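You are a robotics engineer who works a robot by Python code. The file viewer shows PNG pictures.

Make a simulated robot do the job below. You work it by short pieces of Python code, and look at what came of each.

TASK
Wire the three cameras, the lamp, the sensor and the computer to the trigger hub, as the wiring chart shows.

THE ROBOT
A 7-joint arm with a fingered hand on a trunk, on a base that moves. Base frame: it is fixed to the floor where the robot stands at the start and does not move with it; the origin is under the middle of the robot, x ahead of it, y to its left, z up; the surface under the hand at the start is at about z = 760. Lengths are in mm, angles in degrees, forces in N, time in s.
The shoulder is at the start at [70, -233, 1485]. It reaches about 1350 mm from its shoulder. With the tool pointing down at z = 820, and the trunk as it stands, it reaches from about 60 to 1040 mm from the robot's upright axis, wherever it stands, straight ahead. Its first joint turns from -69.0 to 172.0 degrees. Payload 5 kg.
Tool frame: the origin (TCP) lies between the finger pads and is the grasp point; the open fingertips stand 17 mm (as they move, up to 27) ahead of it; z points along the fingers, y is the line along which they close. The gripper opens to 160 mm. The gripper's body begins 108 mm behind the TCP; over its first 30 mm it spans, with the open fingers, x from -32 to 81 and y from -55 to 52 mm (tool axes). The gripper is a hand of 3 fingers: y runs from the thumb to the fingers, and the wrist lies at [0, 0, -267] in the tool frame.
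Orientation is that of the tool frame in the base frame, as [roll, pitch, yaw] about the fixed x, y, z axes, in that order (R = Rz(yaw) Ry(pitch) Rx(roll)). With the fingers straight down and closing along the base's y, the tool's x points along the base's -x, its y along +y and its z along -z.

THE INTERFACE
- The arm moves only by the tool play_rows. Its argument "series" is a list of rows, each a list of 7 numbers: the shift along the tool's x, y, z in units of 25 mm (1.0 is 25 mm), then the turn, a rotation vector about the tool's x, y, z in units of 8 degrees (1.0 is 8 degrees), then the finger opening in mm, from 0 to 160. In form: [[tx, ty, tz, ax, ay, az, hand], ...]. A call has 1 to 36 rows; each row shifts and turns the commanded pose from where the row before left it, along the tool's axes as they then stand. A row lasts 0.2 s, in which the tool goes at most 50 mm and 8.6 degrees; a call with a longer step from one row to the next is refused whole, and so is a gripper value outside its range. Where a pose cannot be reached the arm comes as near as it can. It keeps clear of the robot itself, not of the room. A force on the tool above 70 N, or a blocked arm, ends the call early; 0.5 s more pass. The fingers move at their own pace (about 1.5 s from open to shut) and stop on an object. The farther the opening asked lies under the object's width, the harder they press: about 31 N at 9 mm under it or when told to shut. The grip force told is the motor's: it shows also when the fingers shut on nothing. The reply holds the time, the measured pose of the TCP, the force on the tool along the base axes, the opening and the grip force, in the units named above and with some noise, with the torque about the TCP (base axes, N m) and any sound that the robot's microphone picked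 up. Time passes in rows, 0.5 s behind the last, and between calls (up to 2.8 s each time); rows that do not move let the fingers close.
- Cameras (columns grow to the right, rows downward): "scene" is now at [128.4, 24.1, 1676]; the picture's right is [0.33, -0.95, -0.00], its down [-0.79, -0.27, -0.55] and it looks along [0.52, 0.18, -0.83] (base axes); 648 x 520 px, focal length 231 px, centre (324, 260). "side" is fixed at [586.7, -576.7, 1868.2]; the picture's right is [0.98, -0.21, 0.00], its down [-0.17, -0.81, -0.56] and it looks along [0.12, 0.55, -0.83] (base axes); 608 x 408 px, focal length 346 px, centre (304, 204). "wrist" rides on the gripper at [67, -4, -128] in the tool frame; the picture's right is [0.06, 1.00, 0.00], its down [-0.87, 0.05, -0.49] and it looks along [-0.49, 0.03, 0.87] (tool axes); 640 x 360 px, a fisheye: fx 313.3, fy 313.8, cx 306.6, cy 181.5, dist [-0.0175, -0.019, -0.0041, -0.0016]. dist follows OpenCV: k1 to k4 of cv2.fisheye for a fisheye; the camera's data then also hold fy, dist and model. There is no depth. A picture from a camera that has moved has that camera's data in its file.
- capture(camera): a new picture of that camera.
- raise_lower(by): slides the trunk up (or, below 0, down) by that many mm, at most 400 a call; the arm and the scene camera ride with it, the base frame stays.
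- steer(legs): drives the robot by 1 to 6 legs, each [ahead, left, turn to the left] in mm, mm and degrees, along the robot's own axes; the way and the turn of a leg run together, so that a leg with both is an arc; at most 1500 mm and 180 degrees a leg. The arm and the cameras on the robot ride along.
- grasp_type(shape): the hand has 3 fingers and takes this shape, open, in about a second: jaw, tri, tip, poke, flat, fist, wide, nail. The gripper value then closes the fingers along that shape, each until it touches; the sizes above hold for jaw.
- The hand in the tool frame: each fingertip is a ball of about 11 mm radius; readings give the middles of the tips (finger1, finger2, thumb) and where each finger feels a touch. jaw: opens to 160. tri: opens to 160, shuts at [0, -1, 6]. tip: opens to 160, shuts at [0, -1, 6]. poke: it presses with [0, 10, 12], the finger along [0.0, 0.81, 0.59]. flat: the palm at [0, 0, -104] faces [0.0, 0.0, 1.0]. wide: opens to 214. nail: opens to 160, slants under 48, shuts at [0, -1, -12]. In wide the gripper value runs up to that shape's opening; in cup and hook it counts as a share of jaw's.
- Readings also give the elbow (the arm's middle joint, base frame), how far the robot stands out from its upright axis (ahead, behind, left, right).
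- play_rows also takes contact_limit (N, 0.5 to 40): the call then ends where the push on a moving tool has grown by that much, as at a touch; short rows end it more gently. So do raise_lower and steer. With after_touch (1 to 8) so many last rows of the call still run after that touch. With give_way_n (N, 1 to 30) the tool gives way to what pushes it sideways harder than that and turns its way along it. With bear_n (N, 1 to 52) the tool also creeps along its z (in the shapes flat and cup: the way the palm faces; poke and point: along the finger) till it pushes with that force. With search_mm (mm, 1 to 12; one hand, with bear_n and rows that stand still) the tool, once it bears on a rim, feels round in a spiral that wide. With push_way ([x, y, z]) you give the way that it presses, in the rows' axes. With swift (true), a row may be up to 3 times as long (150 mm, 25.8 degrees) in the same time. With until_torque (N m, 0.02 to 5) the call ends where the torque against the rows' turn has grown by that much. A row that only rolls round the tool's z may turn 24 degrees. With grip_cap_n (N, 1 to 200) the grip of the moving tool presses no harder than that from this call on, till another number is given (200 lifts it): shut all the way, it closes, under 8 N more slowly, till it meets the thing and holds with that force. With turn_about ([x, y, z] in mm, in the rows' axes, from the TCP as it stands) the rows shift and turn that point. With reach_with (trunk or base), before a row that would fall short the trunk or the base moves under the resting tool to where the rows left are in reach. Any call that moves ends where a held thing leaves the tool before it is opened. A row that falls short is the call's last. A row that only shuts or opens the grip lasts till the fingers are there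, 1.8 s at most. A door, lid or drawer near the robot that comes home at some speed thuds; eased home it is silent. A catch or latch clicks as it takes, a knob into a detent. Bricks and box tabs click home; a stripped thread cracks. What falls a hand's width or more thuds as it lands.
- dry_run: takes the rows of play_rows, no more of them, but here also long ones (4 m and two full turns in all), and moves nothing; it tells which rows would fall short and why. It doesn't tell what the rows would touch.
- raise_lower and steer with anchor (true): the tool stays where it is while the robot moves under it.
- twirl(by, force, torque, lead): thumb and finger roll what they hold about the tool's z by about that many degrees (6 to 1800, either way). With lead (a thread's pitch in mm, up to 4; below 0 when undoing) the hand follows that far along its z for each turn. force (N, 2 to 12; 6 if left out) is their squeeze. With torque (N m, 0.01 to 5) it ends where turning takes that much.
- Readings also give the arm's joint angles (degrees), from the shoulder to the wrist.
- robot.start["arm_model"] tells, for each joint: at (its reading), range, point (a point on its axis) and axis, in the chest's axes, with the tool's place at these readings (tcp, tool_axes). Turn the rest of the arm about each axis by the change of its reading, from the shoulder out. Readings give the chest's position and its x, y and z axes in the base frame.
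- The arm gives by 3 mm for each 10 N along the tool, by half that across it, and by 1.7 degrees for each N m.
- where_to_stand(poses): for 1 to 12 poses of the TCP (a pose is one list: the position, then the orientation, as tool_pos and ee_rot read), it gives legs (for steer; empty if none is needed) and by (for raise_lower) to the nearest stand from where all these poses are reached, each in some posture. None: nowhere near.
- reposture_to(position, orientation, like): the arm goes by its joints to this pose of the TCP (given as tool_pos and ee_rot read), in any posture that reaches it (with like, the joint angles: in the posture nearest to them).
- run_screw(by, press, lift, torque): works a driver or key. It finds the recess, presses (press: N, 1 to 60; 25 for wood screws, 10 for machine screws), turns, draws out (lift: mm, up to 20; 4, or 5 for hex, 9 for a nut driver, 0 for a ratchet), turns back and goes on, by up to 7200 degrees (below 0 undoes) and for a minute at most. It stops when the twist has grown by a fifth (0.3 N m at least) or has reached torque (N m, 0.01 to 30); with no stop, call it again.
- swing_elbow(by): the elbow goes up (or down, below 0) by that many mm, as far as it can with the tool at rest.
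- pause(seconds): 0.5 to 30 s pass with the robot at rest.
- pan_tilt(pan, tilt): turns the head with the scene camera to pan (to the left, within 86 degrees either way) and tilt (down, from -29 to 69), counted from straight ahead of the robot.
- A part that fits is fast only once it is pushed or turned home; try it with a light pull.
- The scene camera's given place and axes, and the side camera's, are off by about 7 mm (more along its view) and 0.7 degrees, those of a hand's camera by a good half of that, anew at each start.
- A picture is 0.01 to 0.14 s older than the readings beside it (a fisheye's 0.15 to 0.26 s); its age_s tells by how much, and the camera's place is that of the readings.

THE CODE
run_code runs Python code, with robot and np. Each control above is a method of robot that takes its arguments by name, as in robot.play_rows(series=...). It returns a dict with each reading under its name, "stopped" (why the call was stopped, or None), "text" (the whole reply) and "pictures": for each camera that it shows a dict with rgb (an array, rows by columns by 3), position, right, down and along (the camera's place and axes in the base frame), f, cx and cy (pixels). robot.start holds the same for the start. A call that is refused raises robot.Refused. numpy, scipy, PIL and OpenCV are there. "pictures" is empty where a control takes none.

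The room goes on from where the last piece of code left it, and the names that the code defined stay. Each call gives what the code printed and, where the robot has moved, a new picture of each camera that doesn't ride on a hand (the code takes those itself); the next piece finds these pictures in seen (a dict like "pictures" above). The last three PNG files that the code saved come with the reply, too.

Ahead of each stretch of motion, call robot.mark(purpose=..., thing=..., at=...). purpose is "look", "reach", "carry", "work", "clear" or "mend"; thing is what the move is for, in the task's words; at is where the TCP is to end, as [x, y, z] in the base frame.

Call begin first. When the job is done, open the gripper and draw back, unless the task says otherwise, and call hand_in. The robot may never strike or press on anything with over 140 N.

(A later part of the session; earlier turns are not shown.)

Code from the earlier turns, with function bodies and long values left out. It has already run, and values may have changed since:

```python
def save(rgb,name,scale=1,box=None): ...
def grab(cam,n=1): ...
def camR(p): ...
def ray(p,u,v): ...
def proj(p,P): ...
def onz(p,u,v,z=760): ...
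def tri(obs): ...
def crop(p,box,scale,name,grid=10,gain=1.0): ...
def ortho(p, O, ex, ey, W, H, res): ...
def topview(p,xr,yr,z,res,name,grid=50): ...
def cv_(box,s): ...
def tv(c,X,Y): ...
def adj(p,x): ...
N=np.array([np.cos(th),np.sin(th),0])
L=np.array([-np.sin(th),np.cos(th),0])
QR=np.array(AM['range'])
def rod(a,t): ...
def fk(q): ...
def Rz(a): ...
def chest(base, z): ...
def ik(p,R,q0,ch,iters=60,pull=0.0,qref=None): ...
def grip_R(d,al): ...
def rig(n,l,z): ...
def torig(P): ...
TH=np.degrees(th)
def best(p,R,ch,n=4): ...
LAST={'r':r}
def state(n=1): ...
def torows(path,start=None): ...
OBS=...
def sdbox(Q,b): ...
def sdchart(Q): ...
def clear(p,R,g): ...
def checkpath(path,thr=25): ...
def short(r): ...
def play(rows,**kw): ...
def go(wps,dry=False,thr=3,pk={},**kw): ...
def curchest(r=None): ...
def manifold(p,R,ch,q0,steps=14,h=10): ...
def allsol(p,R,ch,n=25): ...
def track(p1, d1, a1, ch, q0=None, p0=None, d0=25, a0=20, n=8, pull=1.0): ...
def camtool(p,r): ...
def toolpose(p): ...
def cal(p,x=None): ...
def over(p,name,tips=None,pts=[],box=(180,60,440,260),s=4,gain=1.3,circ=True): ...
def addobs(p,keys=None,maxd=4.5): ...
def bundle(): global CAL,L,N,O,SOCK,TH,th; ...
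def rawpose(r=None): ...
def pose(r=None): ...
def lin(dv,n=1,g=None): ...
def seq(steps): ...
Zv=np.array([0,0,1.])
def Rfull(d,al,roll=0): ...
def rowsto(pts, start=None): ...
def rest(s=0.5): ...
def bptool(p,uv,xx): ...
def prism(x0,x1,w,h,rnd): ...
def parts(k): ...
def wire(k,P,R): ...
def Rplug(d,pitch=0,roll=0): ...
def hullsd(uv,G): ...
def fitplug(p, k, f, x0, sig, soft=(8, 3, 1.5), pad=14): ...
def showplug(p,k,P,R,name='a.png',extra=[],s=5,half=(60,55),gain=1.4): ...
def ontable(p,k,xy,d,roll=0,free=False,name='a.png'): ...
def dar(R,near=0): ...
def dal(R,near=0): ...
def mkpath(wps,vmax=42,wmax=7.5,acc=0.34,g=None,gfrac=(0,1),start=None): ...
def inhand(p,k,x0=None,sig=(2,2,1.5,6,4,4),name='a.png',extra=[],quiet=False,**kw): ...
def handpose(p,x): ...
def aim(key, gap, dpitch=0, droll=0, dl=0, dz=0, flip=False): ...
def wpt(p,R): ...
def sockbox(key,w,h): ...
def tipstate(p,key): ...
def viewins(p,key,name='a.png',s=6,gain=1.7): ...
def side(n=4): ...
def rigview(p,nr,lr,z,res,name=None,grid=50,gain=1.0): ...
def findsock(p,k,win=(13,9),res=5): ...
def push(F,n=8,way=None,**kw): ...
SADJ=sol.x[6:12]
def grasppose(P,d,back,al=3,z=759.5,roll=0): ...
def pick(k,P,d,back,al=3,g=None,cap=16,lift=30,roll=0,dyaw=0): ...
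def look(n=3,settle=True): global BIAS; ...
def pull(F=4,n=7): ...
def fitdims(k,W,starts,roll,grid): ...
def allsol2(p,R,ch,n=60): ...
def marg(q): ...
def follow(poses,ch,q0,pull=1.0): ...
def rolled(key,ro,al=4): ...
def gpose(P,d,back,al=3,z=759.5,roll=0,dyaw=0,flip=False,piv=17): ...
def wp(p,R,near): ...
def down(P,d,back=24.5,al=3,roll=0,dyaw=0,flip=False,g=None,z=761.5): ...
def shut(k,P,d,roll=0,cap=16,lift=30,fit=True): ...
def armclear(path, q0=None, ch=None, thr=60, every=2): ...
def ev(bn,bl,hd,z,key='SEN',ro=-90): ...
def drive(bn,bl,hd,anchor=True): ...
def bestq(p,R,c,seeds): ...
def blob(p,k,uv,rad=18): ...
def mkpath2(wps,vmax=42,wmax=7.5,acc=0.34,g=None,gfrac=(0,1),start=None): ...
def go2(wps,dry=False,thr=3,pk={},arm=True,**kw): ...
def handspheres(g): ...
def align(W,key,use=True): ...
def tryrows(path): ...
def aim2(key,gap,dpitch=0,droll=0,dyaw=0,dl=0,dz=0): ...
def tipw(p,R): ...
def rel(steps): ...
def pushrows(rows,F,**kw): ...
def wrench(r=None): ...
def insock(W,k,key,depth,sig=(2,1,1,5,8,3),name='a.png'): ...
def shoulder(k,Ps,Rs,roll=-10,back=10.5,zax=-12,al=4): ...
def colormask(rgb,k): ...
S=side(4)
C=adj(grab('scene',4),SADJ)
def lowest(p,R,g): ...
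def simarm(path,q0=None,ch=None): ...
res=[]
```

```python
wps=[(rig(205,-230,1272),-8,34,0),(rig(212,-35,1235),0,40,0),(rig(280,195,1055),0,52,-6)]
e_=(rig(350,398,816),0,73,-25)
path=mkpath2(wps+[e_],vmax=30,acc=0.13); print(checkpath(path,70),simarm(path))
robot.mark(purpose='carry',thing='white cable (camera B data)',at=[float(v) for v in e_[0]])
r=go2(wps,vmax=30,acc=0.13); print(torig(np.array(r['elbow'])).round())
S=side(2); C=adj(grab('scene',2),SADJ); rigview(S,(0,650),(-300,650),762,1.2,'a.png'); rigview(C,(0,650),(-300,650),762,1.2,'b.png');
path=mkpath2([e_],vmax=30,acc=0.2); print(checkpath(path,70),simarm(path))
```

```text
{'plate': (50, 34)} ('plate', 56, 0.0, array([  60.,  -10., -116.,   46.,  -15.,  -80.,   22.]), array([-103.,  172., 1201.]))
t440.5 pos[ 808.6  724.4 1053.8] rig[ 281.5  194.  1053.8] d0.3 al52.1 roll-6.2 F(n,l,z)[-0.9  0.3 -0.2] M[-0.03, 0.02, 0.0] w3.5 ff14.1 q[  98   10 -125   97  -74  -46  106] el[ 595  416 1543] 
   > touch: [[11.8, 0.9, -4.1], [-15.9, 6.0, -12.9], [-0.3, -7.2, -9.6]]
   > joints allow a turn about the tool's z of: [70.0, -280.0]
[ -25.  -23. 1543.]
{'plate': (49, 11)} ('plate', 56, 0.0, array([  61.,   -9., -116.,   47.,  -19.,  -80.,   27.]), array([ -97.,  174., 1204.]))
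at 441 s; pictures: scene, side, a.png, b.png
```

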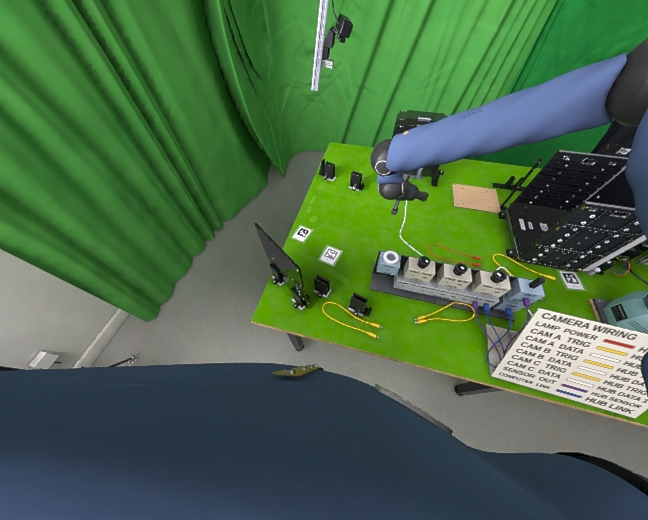

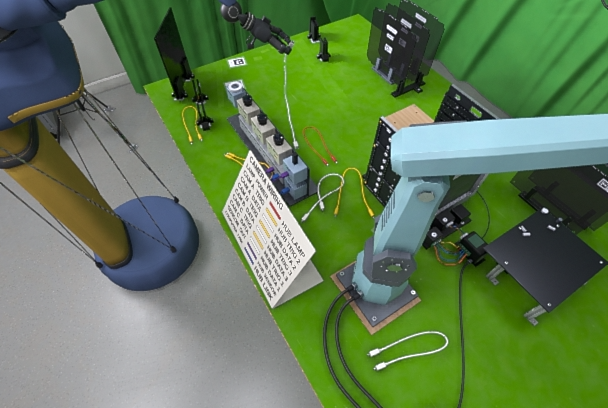

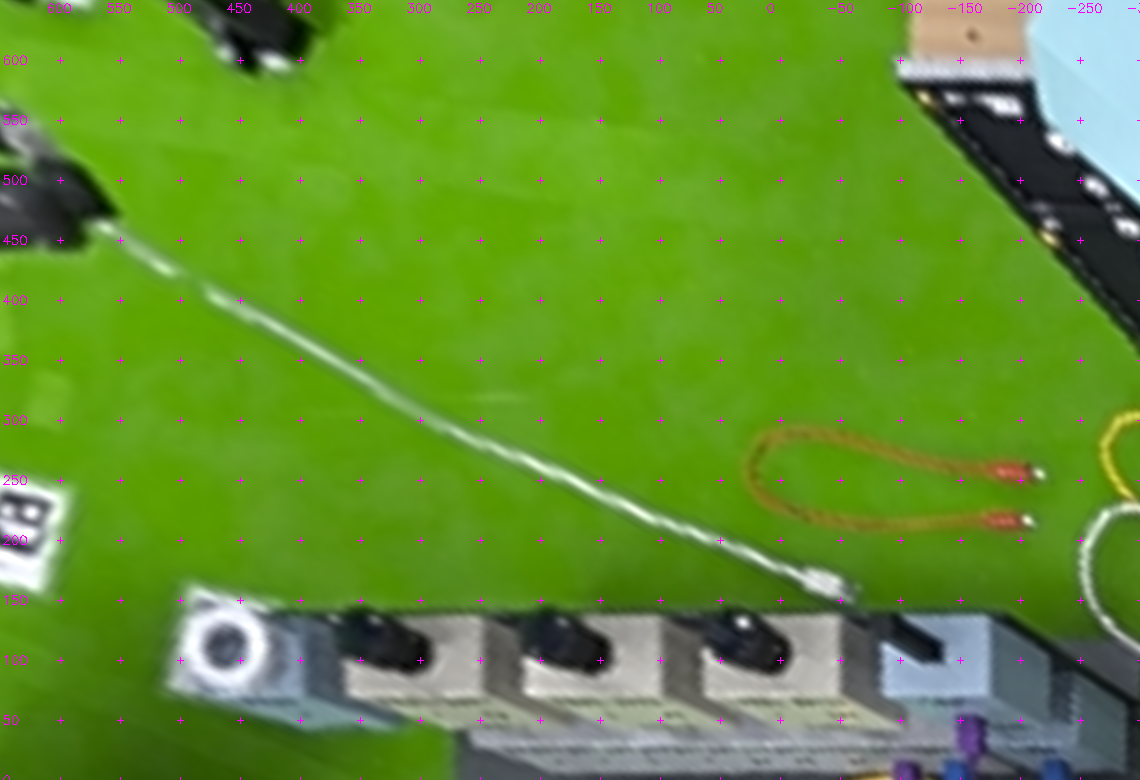

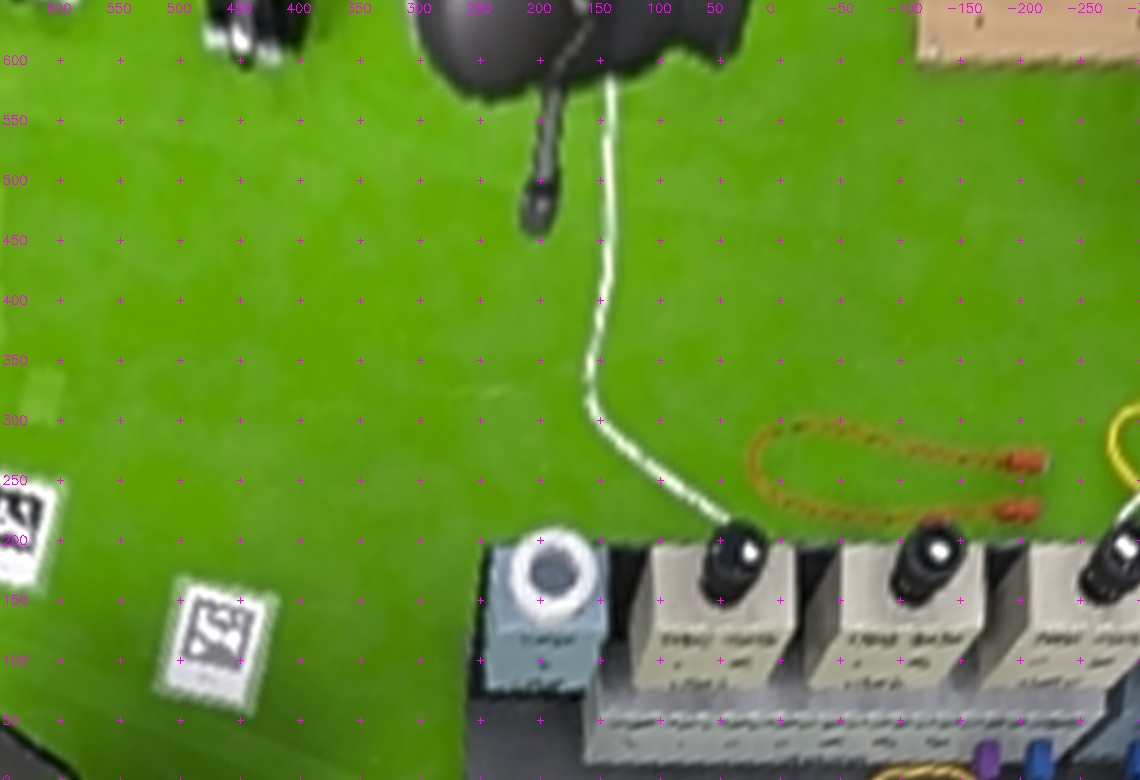

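```python
e_=(rig(350,396,817),0,73,-25); print(lowest(e_[0],Rfull(*e_[1:]),5),lowest(e_[0],Rfull(*e_[1:]),80))
r=go2([(rig(320,305,925),0,63,-15),e_],vmax=32,acc=0.22); print(torig(np.array(r['elbow'])).round())
W=look(1,settle=False); save(W['rgb']*1.2,'c.png',2)
S=side(2); C=adj(grab('scene',2),SADJ); rigview(S,(0,650),(-300,650),762,1.2,'a.png'); rigview(C,(0,650),(-300,650),762,1.2,'b.png');
```

```text
(14.7, array([  64.,    4., -124.,   19.])) (8.1, array([ 15.,  66., -12.,  12.]))
t445.2 pos[807.4 937.2 816.6] rig[353.3 394.3 816.6] d-0.4 al72.9 roll-25.3 F(n,l,z)[ 0.1 -0.  -0.7] M[0.01, -0.02, 0.01] w3.2 ff13.9 q[  63  -16 -125   39  -48  -72   58] el[ 438  636 1230] 
   > touch: [[12.4, 0.8, -4.8], [-14.7, 5.4, -12.8], [-0.4, -6.7, -9.0]]
   > joints allow a turn about the tool's z of: [230.0, -240.0]
[ -97.  238. 1230.]
at 445 s; pictures: scene, side, c.png, a.png, b.png
```

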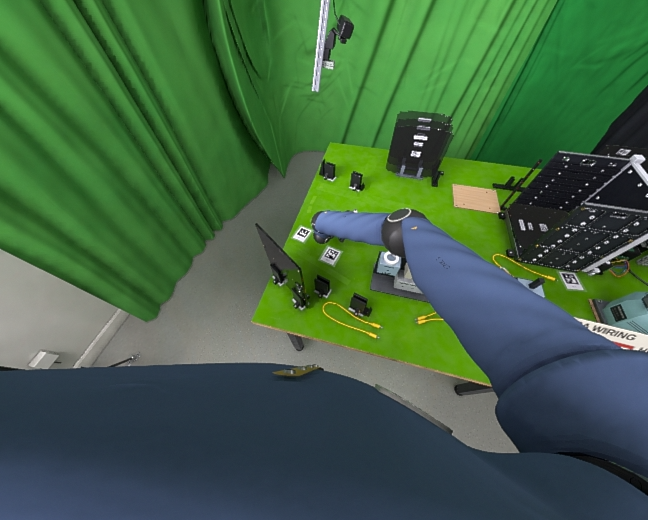

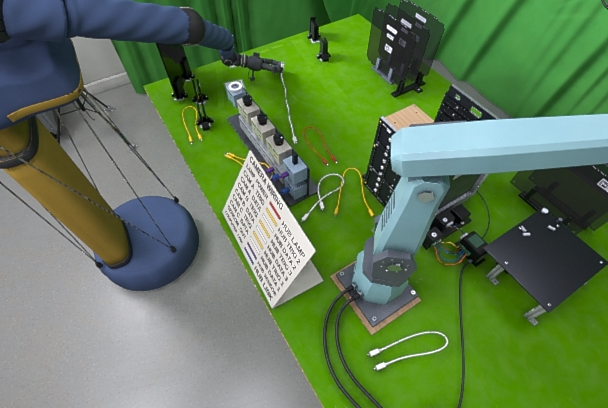

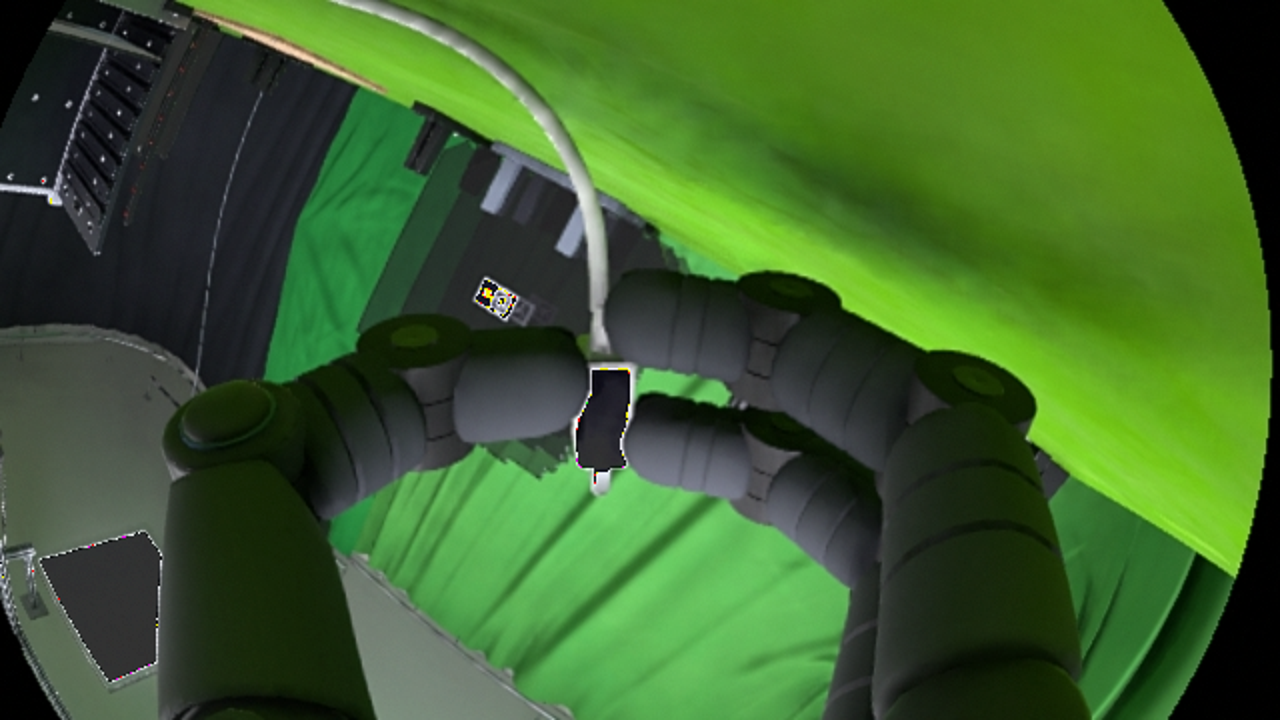

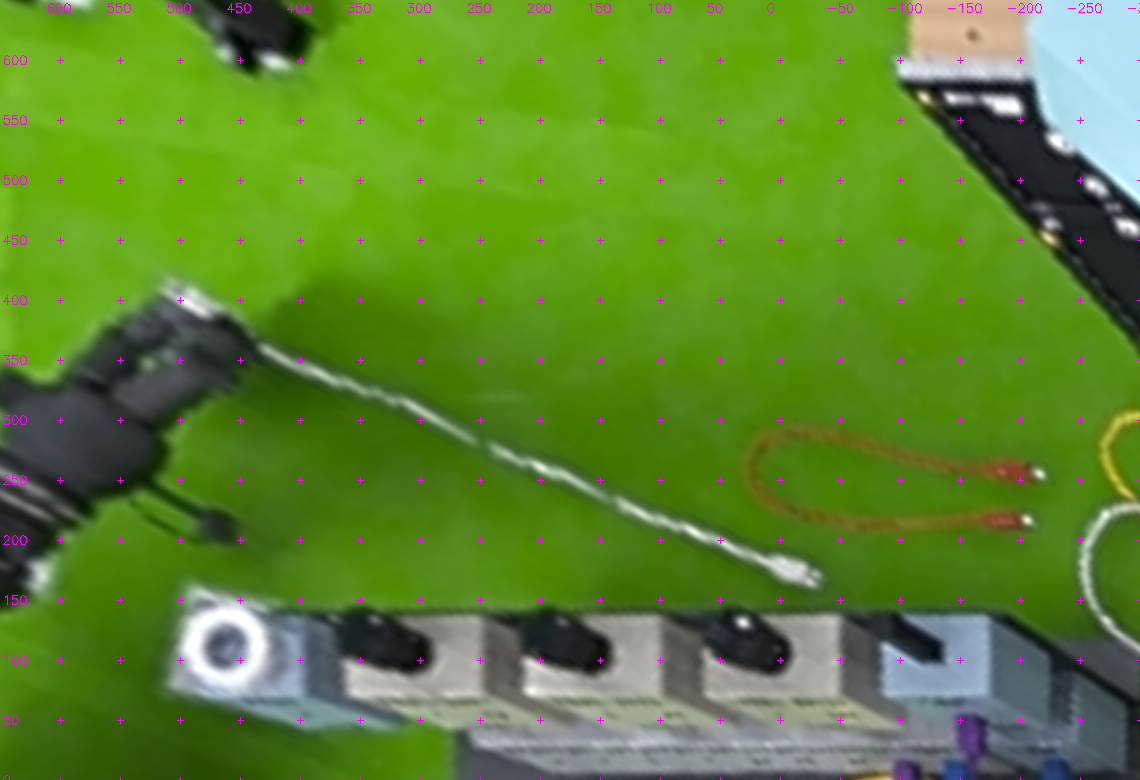

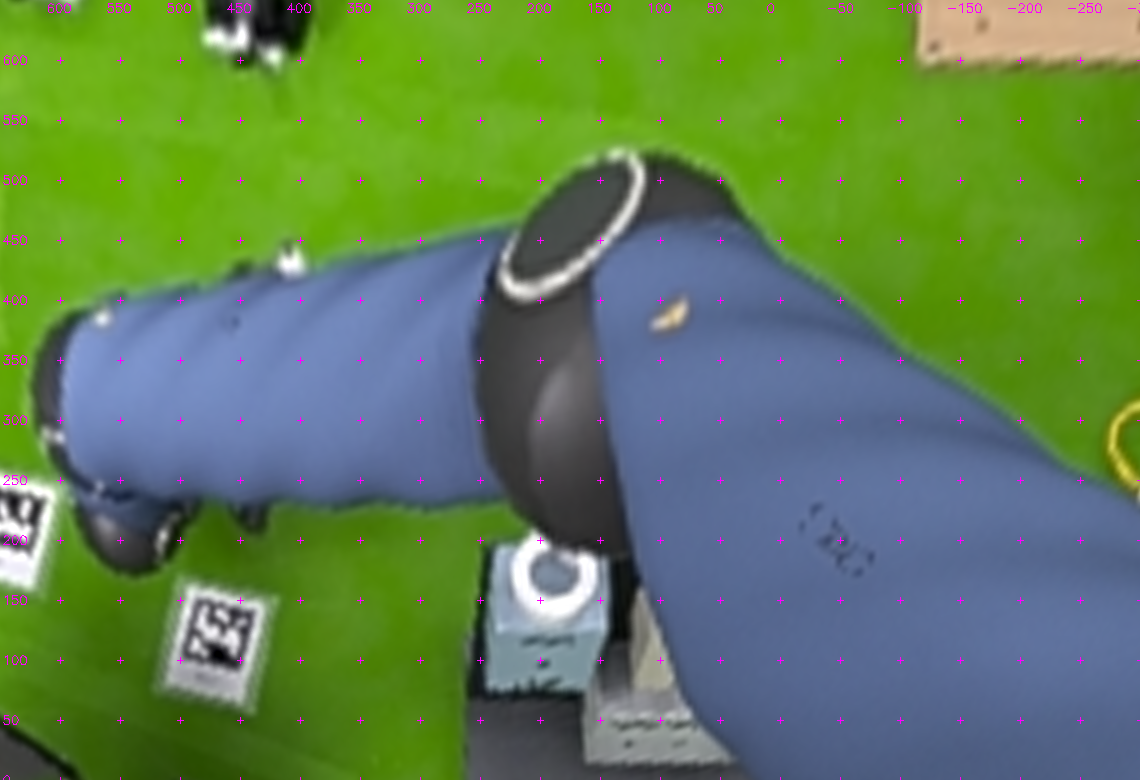

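```python
robot.mark(purpose='clear',thing='white cable (camera B data)',at=[float(v) for v in pose()[0]])
r=play(seq([(0*Zv,1,25),(0*Zv,3,80)]))
W=look(1); save(np.clip(W['rgb']*1.0,0,255),'c.png',2)
S=side(2); rigview(S,(100,550),(100,650),762,2,'a.png');
```

```text
t448.1 pos[804.7 938.6 814.6] rig[351.2 396.5 814.6] d-0.4 al73.0 roll-25.2 F(n,l,z)[ 0.1 -0.  -0.3] M[-0.01, -0.02, -0.02] w80.8 ff0.1 q[  63  -16 -125   39  -48  -72   58] el[ 438  636 1230] 
   > mean force: [-0.21, -0.04, -0.1]
   > joints allow a turn about the tool's z of: [230.0, -240.0]
at 449 s; pictures: scene, side, c.png, a.png
```

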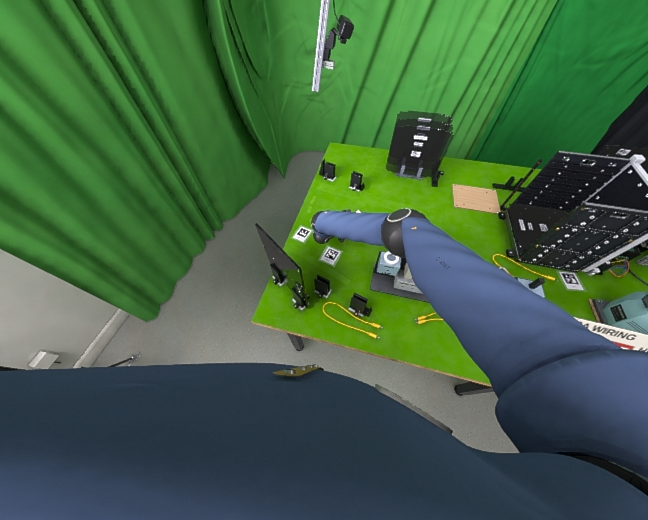

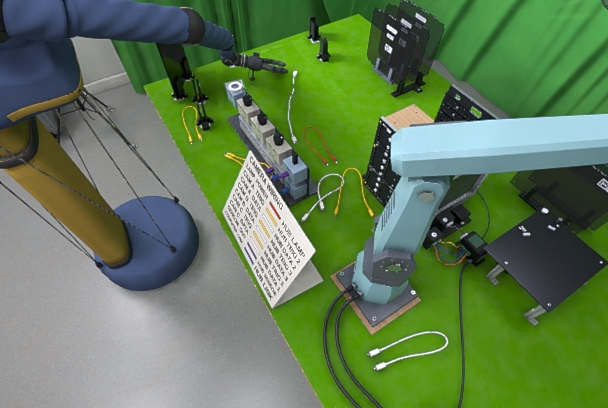

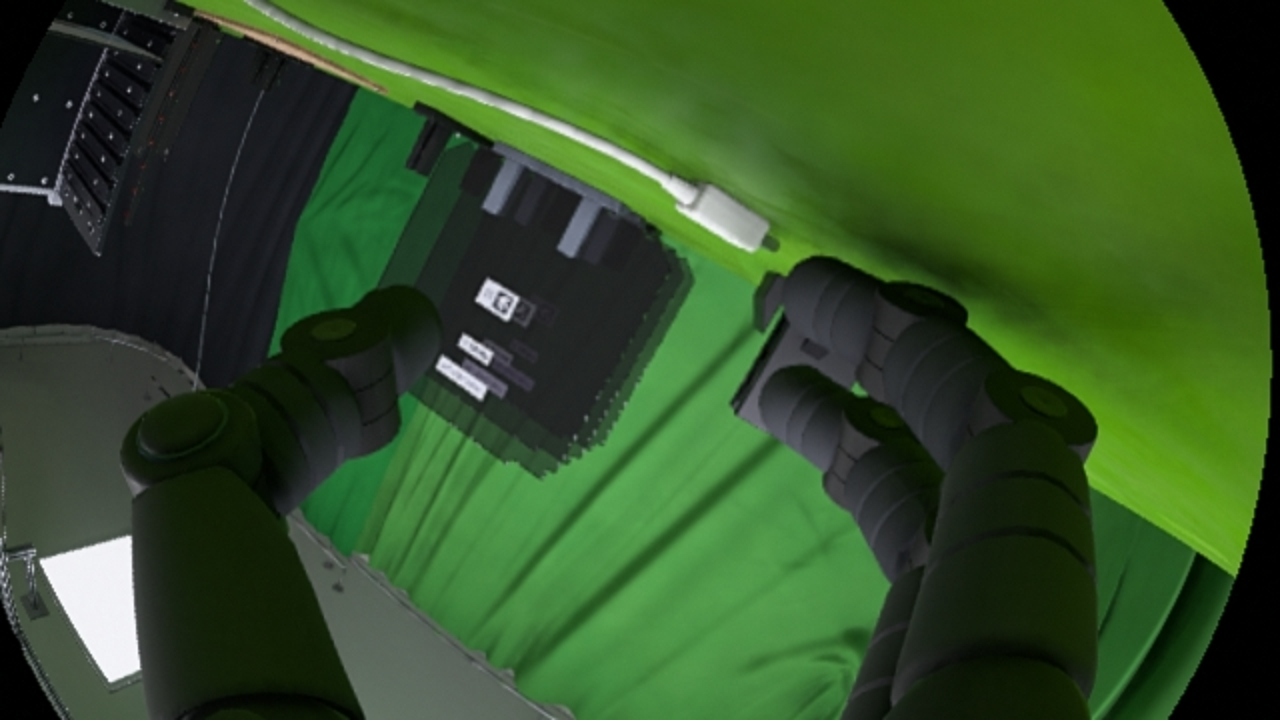

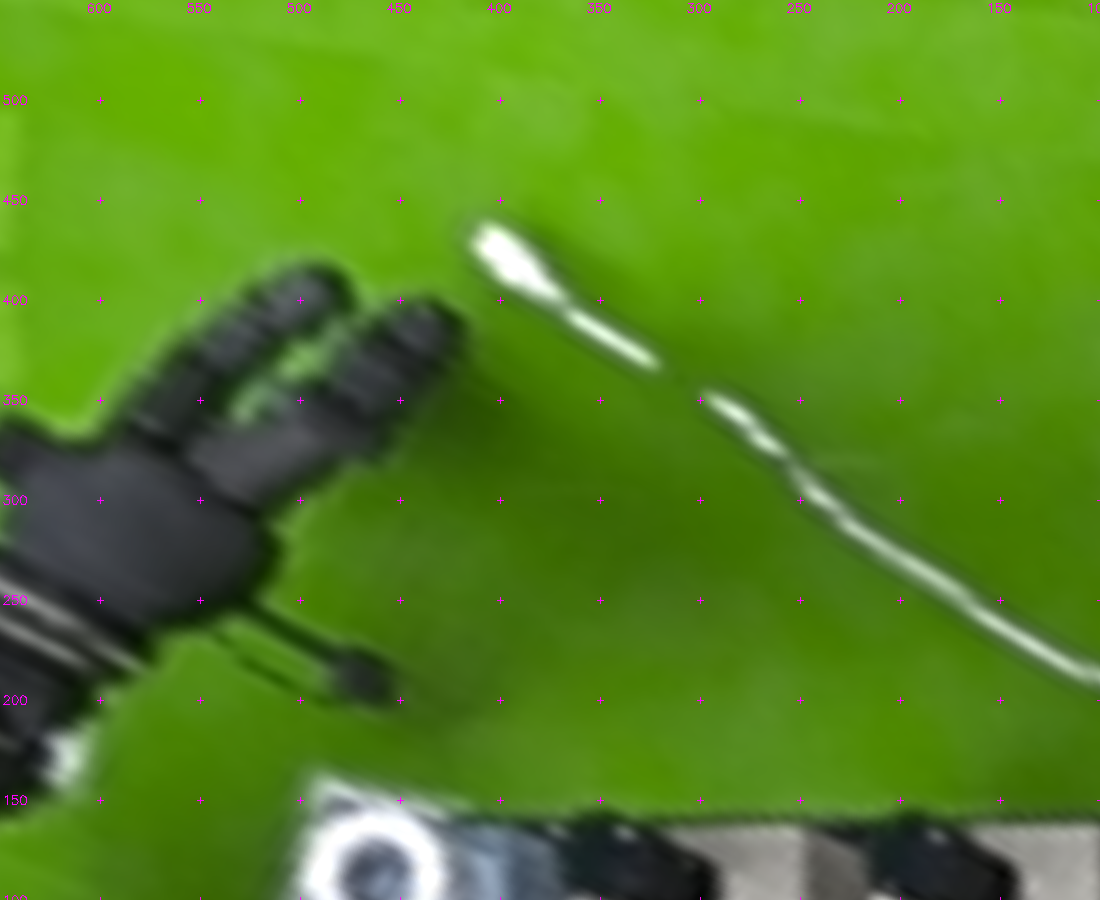

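```python
xy=rig(418,392,0)[:2]
for ro in(0,90): ontable(W,'white',xy,75,roll=ro,name='a.png' if ro==0 else 'b.png')
S=side(6); rigview(S,(120,240),(-80,90),764,6,'c.png',grid=20)
```

```text
white mid [812.6 945.3  92.3] front [812.1 958.4 764.5] rms 0.508
white mid [806.2 945.4 142.5] front [795.8 953.4 767.5] rms 0.36
at 449 s; pictures: a.png, b.png, c.png
```

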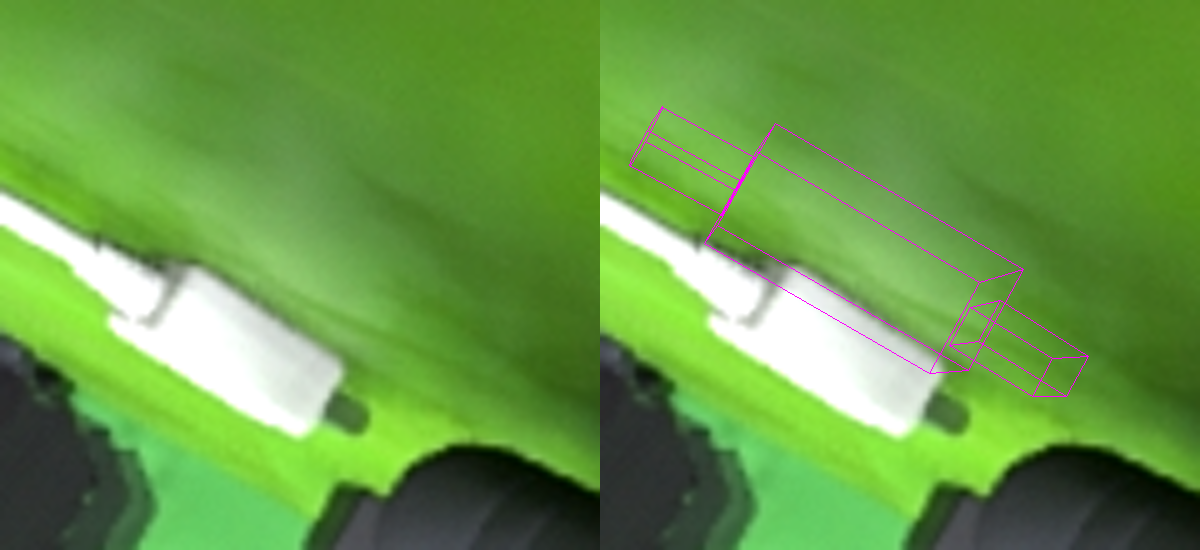

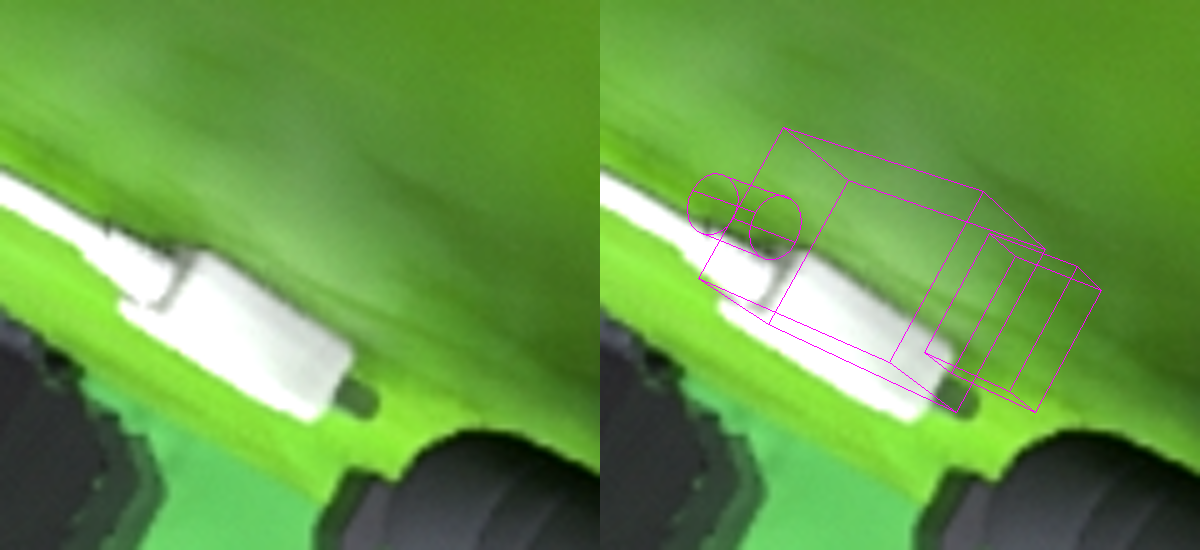

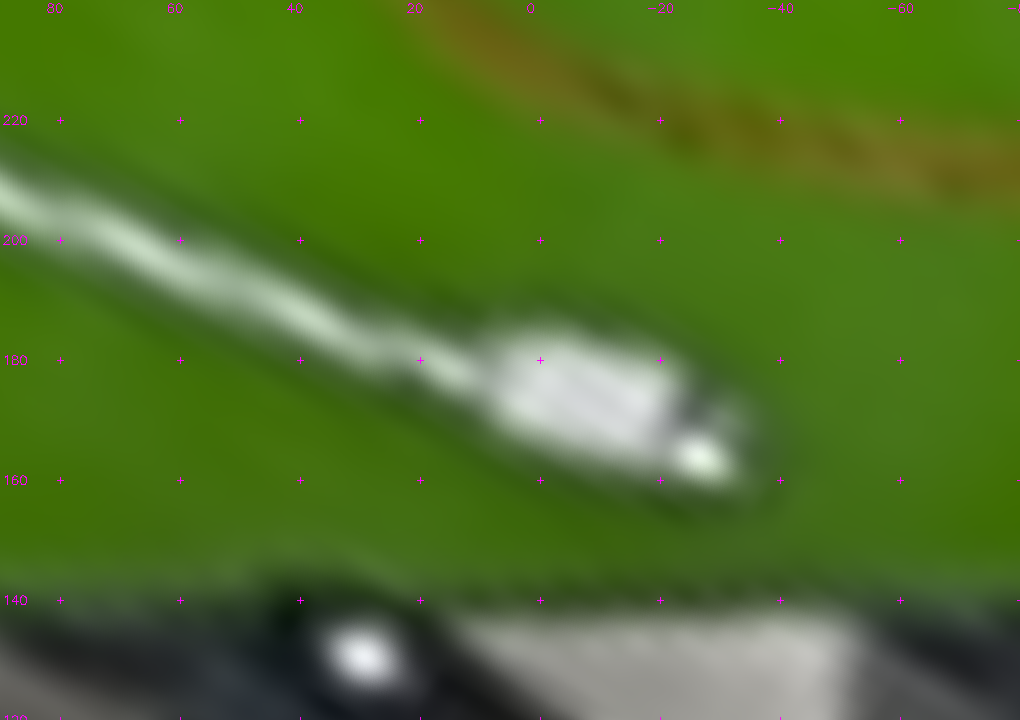

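```python
d=-88; P=rig(173,-9,764.5)+Rplug(d)[:,0]*13
pg,Rg=gpose(P,d,25.5,4,790)
wps=[(rig(330,340,900),-8,58,-15),(rig(250,160,930),-50,25,-4),(pg+Zv*40,d,6,0),(pg,Rg)]
path=mkpath2(wps,vmax=40,acc=0.3,g=30); print(checkpath(path,60),simarm(path),tryrows(path))
```

```text
{'rig': (32, 20), 'lens': (59, 17), 'plate': (58, 0)} ('lens', 5, 0.0, array([  22.,    4.,   -6.,   80.,   11., -103.,    7.]), array([-330.,   28.,  985.])) every row is in reach
at 449 s; pictures: scene, side
```

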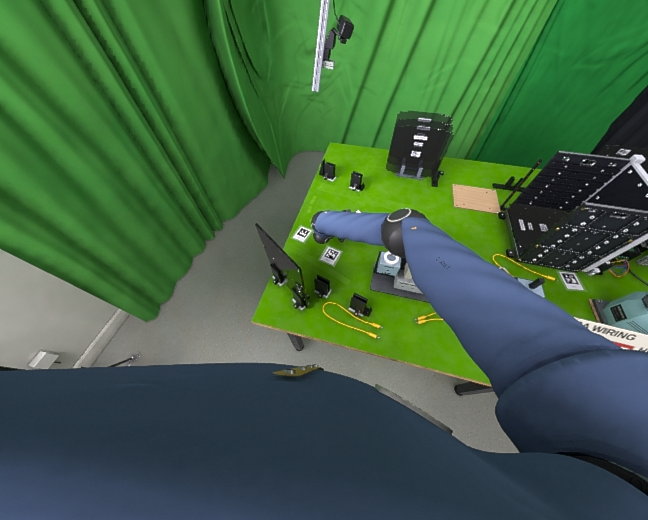

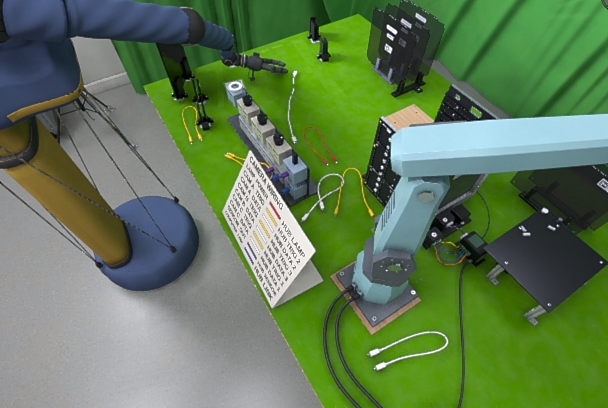

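```python
def trace(path,q0=None,ch=None,every=2):
    ch=ch or curchest(); q=np.array(LAST['r']['joint angles'] if q0 is None else q0,float)
    for i,(p,R,*_) in enumerate(path):
        q,e,P=ik(p,R,q,ch,25,0.5)
        if i%every==0 or i==len(path)-1: print(i,torig(p).round(),q.round(),torig(P[3]).round(),round(e,1))
for wps in ([(rig(325,330,900),3,58,-12),(rig(270,210,940),-2,28,0),(rig(215,80,900),-45,8,0),(pg+Zv*30,d,4,0),(pg,Rg)],
            [(rig(325,330,910),8,55,-8),(rig(270,210,950),5,20,0),(rig(215,80,900),-45,5,0),(pg+Zv*30,d,4,0),(pg,Rg)]):
    path=mkpath2(wps,vmax=40,acc=0.3,g=30); print(checkpath(path,60),simarm(path),tryrows(path)); trace(path)
```

```text
{'rig': (31, 20), 'lens': (58, 18), 'plate': (53, 1)} ('lens', 5, 0.0, array([  23.,    5.,   -7.,   80.,   15., -103.,    5.]), array([-329.,   24.,  986.])) every row is in reach
0 [349. 391. 825.] [  63.  -11. -118.   46.  -39.  -77.   47.] [ -87.  189. 1229.] 0.0
2 [337. 359. 873.] [  65.    1. -105.   65.  -37.  -81.   42.] [ -69.   73. 1243.] 0.0
4 [314. 305. 913.] [ 59.  12. -83.  79. -45. -80.  37.] [-104.  -34. 1203.] 0.0
6 [291. 255. 933.] [ 43.  13. -49.  84. -58. -84.  25.] [-187.  -39. 1100.] 0.0
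8 [264. 197. 940.] [ 29.   1. -17.  88. -51. -97.  -4.] [-268.   63. 1017.] 0.0
10 [245. 151. 931.] [  27.   -1.  -11.   88.  -33. -104.  -15.] [-284.   83. 1007.] 0.0
12 [230. 115. 917.] [  27.   -0.  -10.   87.  -17. -108.  -18.] [-286.   71. 1006.] 0.0
14 [215.  80. 900.] [  27.    2.  -10.   86.   -5. -110.  -16.] [-291.   53. 1004.] 0.0
16 [201.  49. 884.] [  26.    4.  -10.   86.    4. -110.  -11.] [-300.   34. 1000.] 0.0
18 [188.  24. 866.] [  25.    5.   -9.   85.   10. -110.   -3.] [-310.   21.  996.] 0.0
20 [178.   2. 826.] [  23.    5.   -8.   83.   15. -107.    5.] [-323.   17.  990.] 0.0
22 [178.   2. 790.] [  23.    5.   -7.   80.   15. -103.    5.] [-329.   24.  986.] 0.0
{'rig': (31, 22), 'lens': (58, 20), 'plate': (51, 1)} ('lens', 5, 0.0, array([  23.,    5.,   -8.,   80.,   18., -104.,    3.]), array([-328.,   22.,  987.])) every row is in reach
0 [349. 392. 824.] [  64.  -11. -118.   47.  -38.  -77.   47.] [ -86.  188. 1230.] 0.0
2 [340. 366. 870.] [  67.    2. -108.   66.  -34.  -78.   41.] [ -63.   67. 1255.] 0.0
4 [321. 320. 915.] [ 62.  13. -89.  80. -40. -74.  36.] [ -90.  -45. 1232.] 0.0
6 [301. 276. 936.] [ 49.  14. -57.  82. -63. -76.  31.] [-152.  -52. 1142.] 0.0
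8 [279. 230. 948.] [ 31.  -3. -13.  84. -61. -97.  -8.] [-249.   99. 1030.] 0.0
10 [254. 172. 945.] [  28.   -6.   -4.   87.  -35. -105.  -31.] [-273.  126. 1016.] 0.0
12 [239. 138. 932.] [  28.   -3.   -7.   87.  -17. -108.  -33.] [-278.  100. 1011.] 0.0
14 [227. 109. 917.] [  28.   -0.   -9.   86.   -4. -110.  -30.] [-280.   73. 1009.] 0.0
16 [214.  78. 899.] [  27.    2.  -10.   86.    5. -110.  -25.] [-287.   50. 1006.] 0.0
18 [201.  49. 883.] [  26.    4.  -11.   85.   11. -111.  -16.] [-298.   31. 1002.] 0.0
20 [188.  24. 865.] [  25.    6.  -10.   85.   16. -110.   -6.] [-309.   17.  997.] 0.0
22 [178.   2. 825.] [  23.    6.   -9.   83.   19. -107.    2.] [-322.   13.  991.] 0.0
24 [178.   2. 790.] [  23.    5.   -8.   80.   18. -104.    3.] [-328.   22.  987.] 0.0
at 449 s; pictures: scene, side
```

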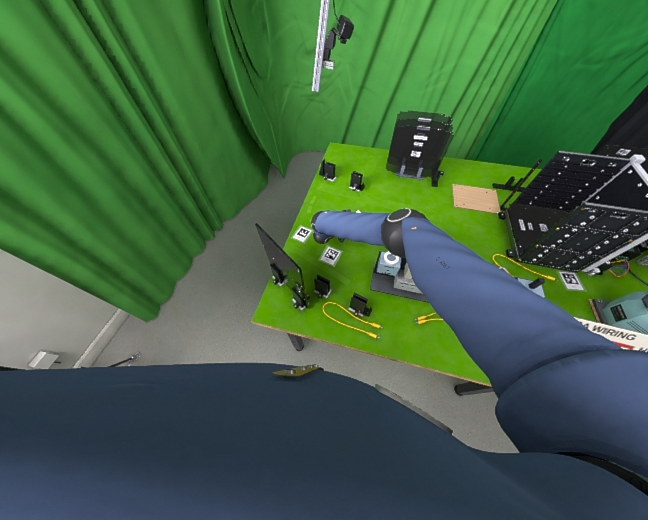

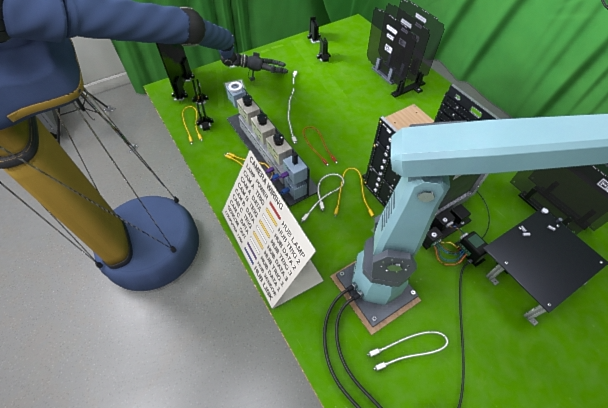

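```python
print(QR)
def simq(path,q0,pull,ch=None):
    ch=ch or curchest(); q=np.array(q0,float); out=[]
    for p,R,*_ in path:
        q,e,P=ik(p,R,q,ch,25,pull); out.append((q.copy(),torig(P[3]),e))
    return out
p1=mkpath2([(rig(205,-230,1272),-8,34,0),(rig(212,-35,1235),0,40,0),(rig(280,195,1055),0,52,-6)],vmax=30,acc=0.13,start=(rig(160.6,-388.4,1268.5),Rfull(-30.2,24.8,0)))
p2=mkpath2([(rig(320,305,925),0,63,-15),(rig(350,396,817),0,73,-25)],vmax=32,acc=0.22,start=(rig(280,195,1055),Rfull(0,52,-6)))
for pl in(0,0.01,0.03,0.1):
    a=simq(p1,[122,60,-122,92,-79,-10,75],pl)[-1]; b=simq(p2,[98,10,-125,97,-74,-46,106],pl)[-1]; c=simq(path,LAST['r']['joint angles'],pl)[-1]
    print(pl,a[0].round(),b[0].round(),'new:',c[0].round(),c[1].round())
print(robot.dry_run(series=torows(path)))
```

```text
[[ -66.  170.]
 [ -23.  147.]
 [-147.  147.]
 [   2.  144.]
 [ -84.   84.]
 [-115.  115.]
 [-172.  172.]]
0 [  97.   11. -124.   96.  -74.  -46.  104.] [  64.  -23. -142.   33.  -60.  -57.   77.] new: [ 63.  32. -83.  70. -77. -21. 139.] [-149. -211. 1266.]
0.01 [  96.   12. -123.   96.  -75.  -47.  104.] [  64.  -23. -140.   33.  -59.  -58.   76.] new: [ 64.  32. -86.  70. -76. -20. 140.] [-145. -211. 1275.]
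0.03 [  95.   12. -120.   96.  -76.  -48.  103.] [  64.  -20. -132.   36.  -55.  -65.   68.] new: [ 67.  32. -90.  71. -74. -17. 142.] [-138. -212. 1291.]
0.1 [  94.   13. -119.   96.  -77.  -49.  102.] [  63.  -14. -123.   41.  -43.  -74.   52.] new: [ 70.  32. -98.  72. -71. -13. 144.] [-127. -211. 1315.]
{'stopped': None, 'text': 'every row is in reach\nfingertips at the last pose, as now bent (base frame): [[828.0, 525.0, 781.0], [828.0, 495.0, 783.0], [724.0, 506.0, 783.0]]', 'every row is in reach': '', 'fingertips at the last pose, as now bent (base frame)': [[828.0, 525.0, 781.0], [828.0, 495.0, 783.0], [724.0, 506.0, 783.0]], 'pictures': {}}
at 449 s; pictures: scene, side
```

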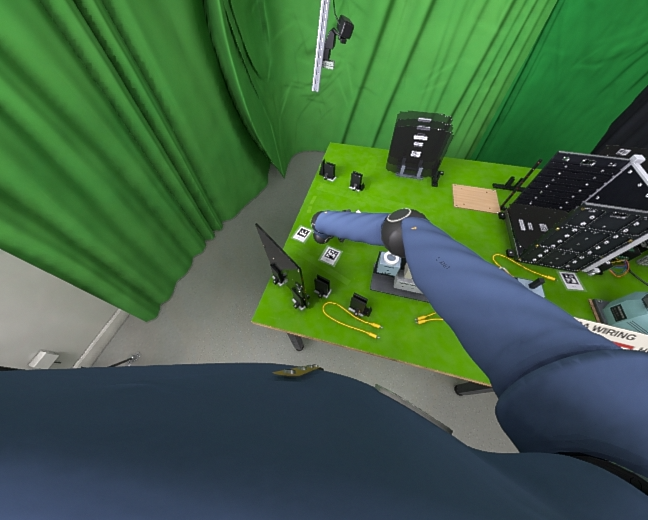

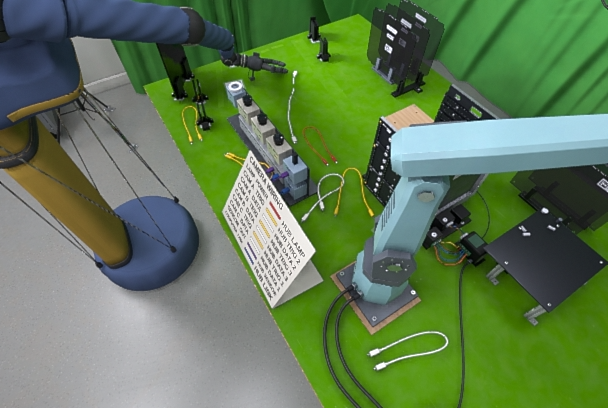

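```python
def simarm(path,q0=None,ch=None,pull=0.06):
    ch=ch or curchest(); q=np.array(LAST['r']['joint angles'] if q0 is None else q0,float); o={}; ee=0
    for i,(p,R,*_) in enumerate(path):
        q,e,P=ik(p,R,q,ch,25,pull); ee=max(ee,e)
        w=p-R[:,2]*267; el=P[3]; Q=torig(np.array([w+(el-w)*k for k in np.linspace(0,1,12)]+[el+(P[0]-el)*k for k in np.linspace(0,1,8)])); rad=np.r_[np.linspace(42,62,12),np.full(8,70)]
        c={k:(sdbox(Q,b)-rad).min() for k,b in OBS.items()}; c['chart']=(sdchart(Q)-rad).min()
        for k,v in c.items(): o[k]=min(o.get(k,1e9),v)
    k=min(o,key=o.get); return k,round(float(o[k])),round(float(ee),1),q.round(),torig(P[3]).round()
wps=[(rig(325,330,900),-3,56,-12),(rig(255,170,925),-35,22,0),(pg+Zv*45+N*8+L*10,d+10,5,0),(pg,Rg)]
path=mkpath2(wps,vmax=40,acc=0.3,g=30); print(checkpath(path,60),simarm(path))
robot.mark(purpose='reach',thing='white cable (camera B data)',at=[float(v) for v in pg-Zv*30])
r=go2(wps,vmax=40,acc=0.3,g=30,gfrac=(0.15,0.7)); print(torig(np.array(r['elbow'])).round())
W=look(2); P,d=ontable(W,'white',rig(173,-9,0)[:2],d,roll=0); save(np.clip(W['rgb'],0,255),'b.png',2)
```

```text
{'rig': (32, 19), 'plate': (56, 0)} ('lens', 5, 0.0, array([  23.,   -0.,    6.,   79.,  -29., -104.,   36.]), array([-320.,   63.,  987.]))
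t453.2 pos[775.8 507.9 789.4] rig[176.5   1.8 789.4] d-88.0 al3.9 roll0.2 F(n,l,z)[ 1.  -0.2  0.2] M[0.0, 0.0, -0.04] w30.1 ff0.0 q[  23   -1    9   79  -37 -105   42] el[286 403 988] 
   > joints allow a turn about the tool's z of: [210.0, -240.0]
[-320.   71.  988.]
white mid [774.  494.1 -84.7] front [775.2 481.1 764.5] rms 0.155
at 454 s; pictures: scene, side, a.png, b.png
```

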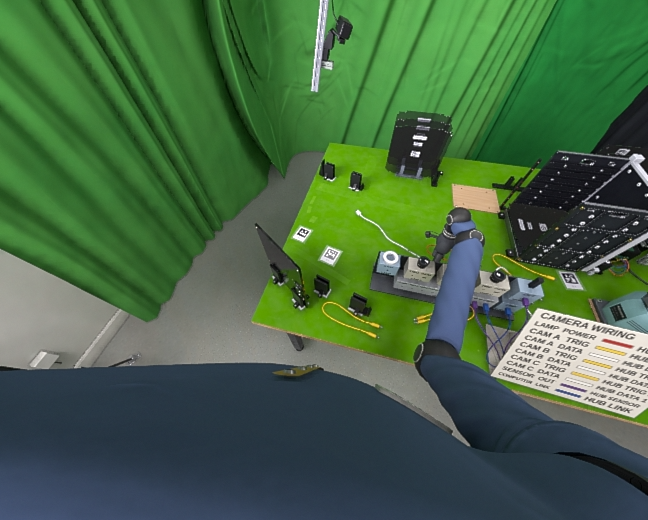

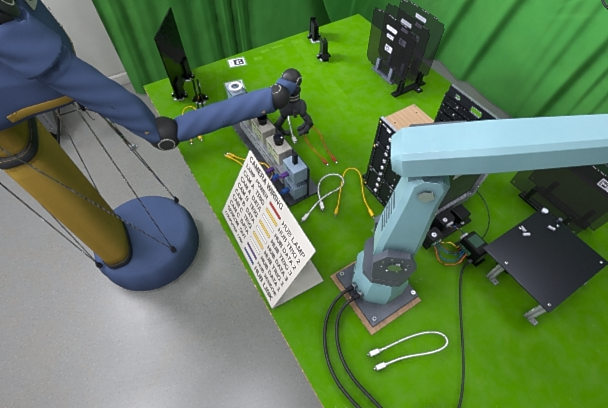

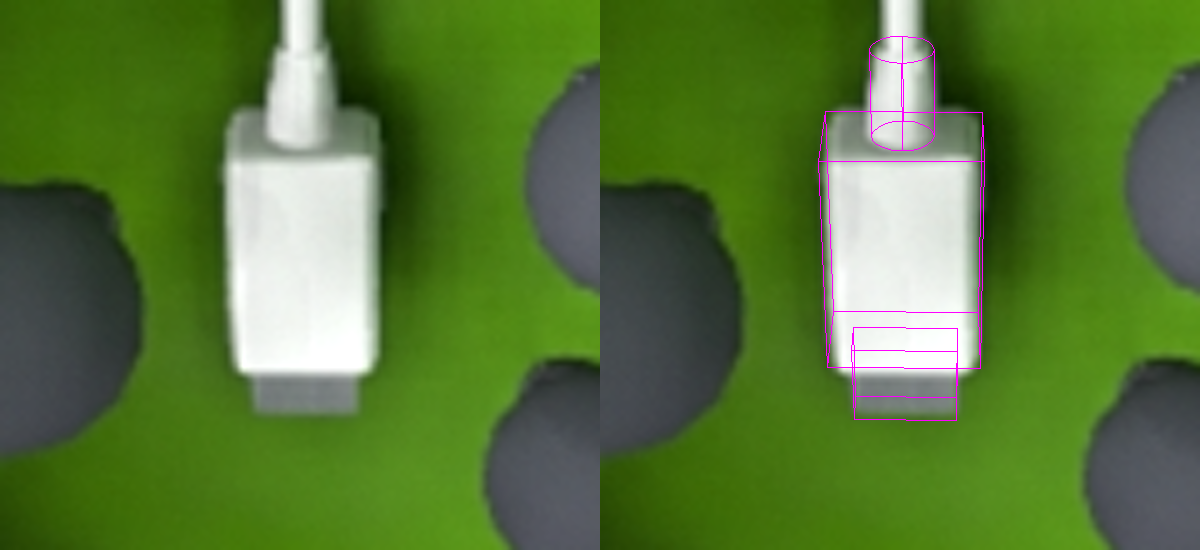

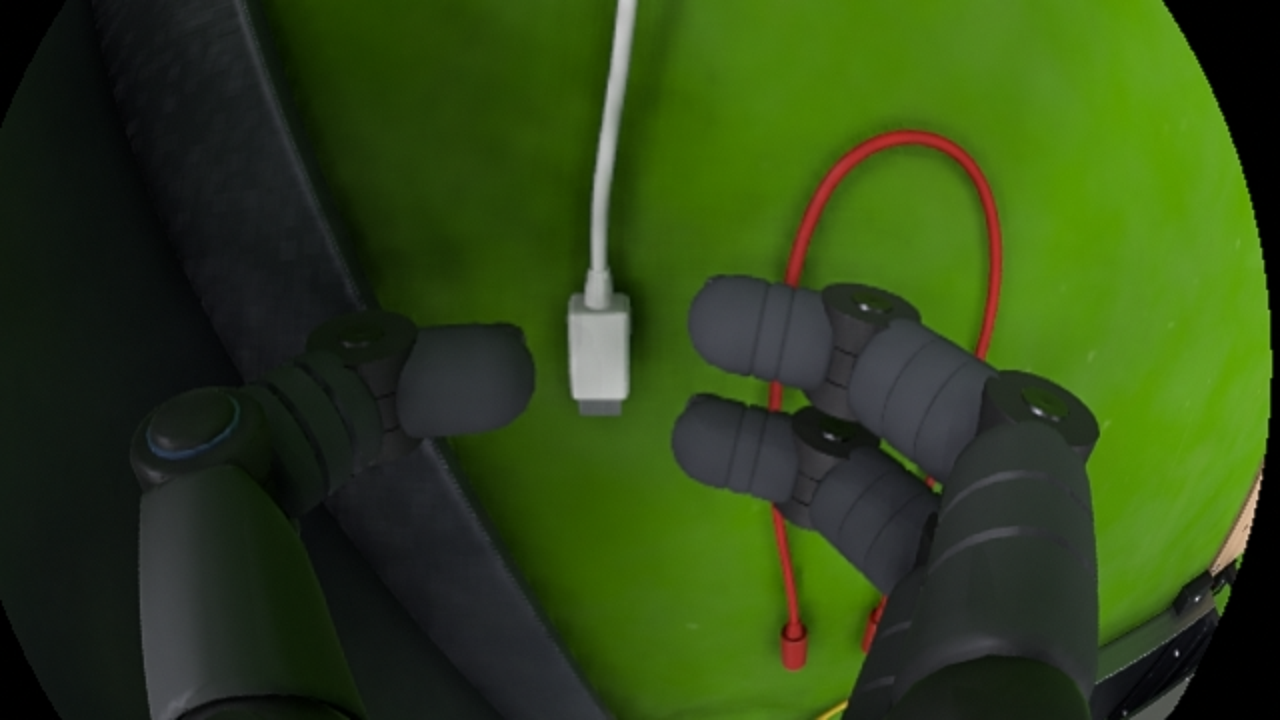

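```python
robot.mark(purpose='mend',thing='elbow clear of the cameras',at=[float(v) for v in pose()[0]])
r=robot.swing_elbow(by=250); LAST['r']=r; short(r); print(torig(np.array(r['elbow'])).round())
pg,Rg=gpose(P,d,25.5,4,760); print(simarm([(pg,Rg)]))
```

```text
t457.2 pos[776.  507.8 788.4] rig[176.7   1.6 788.4] d-88.1 al3.9 roll0.3 F(n,l,z)[ 0.1 -0.  -0.9] M[0.03, 0.02, 0.01] w30.1 ff0.0 q[  32   14  -35   70   82 -115  -42] el[ 379  305 1039] 
   > out of reach, approached as far as the arm can: row 1
[-266.  -53. 1039.]
('lens', -3, 0.0, array([  30.,    9.,  -26.,   67.,   78., -107.,  -47.]), array([-275.,  -10., 1019.]))
at 457 s; pictures: scene, side
```

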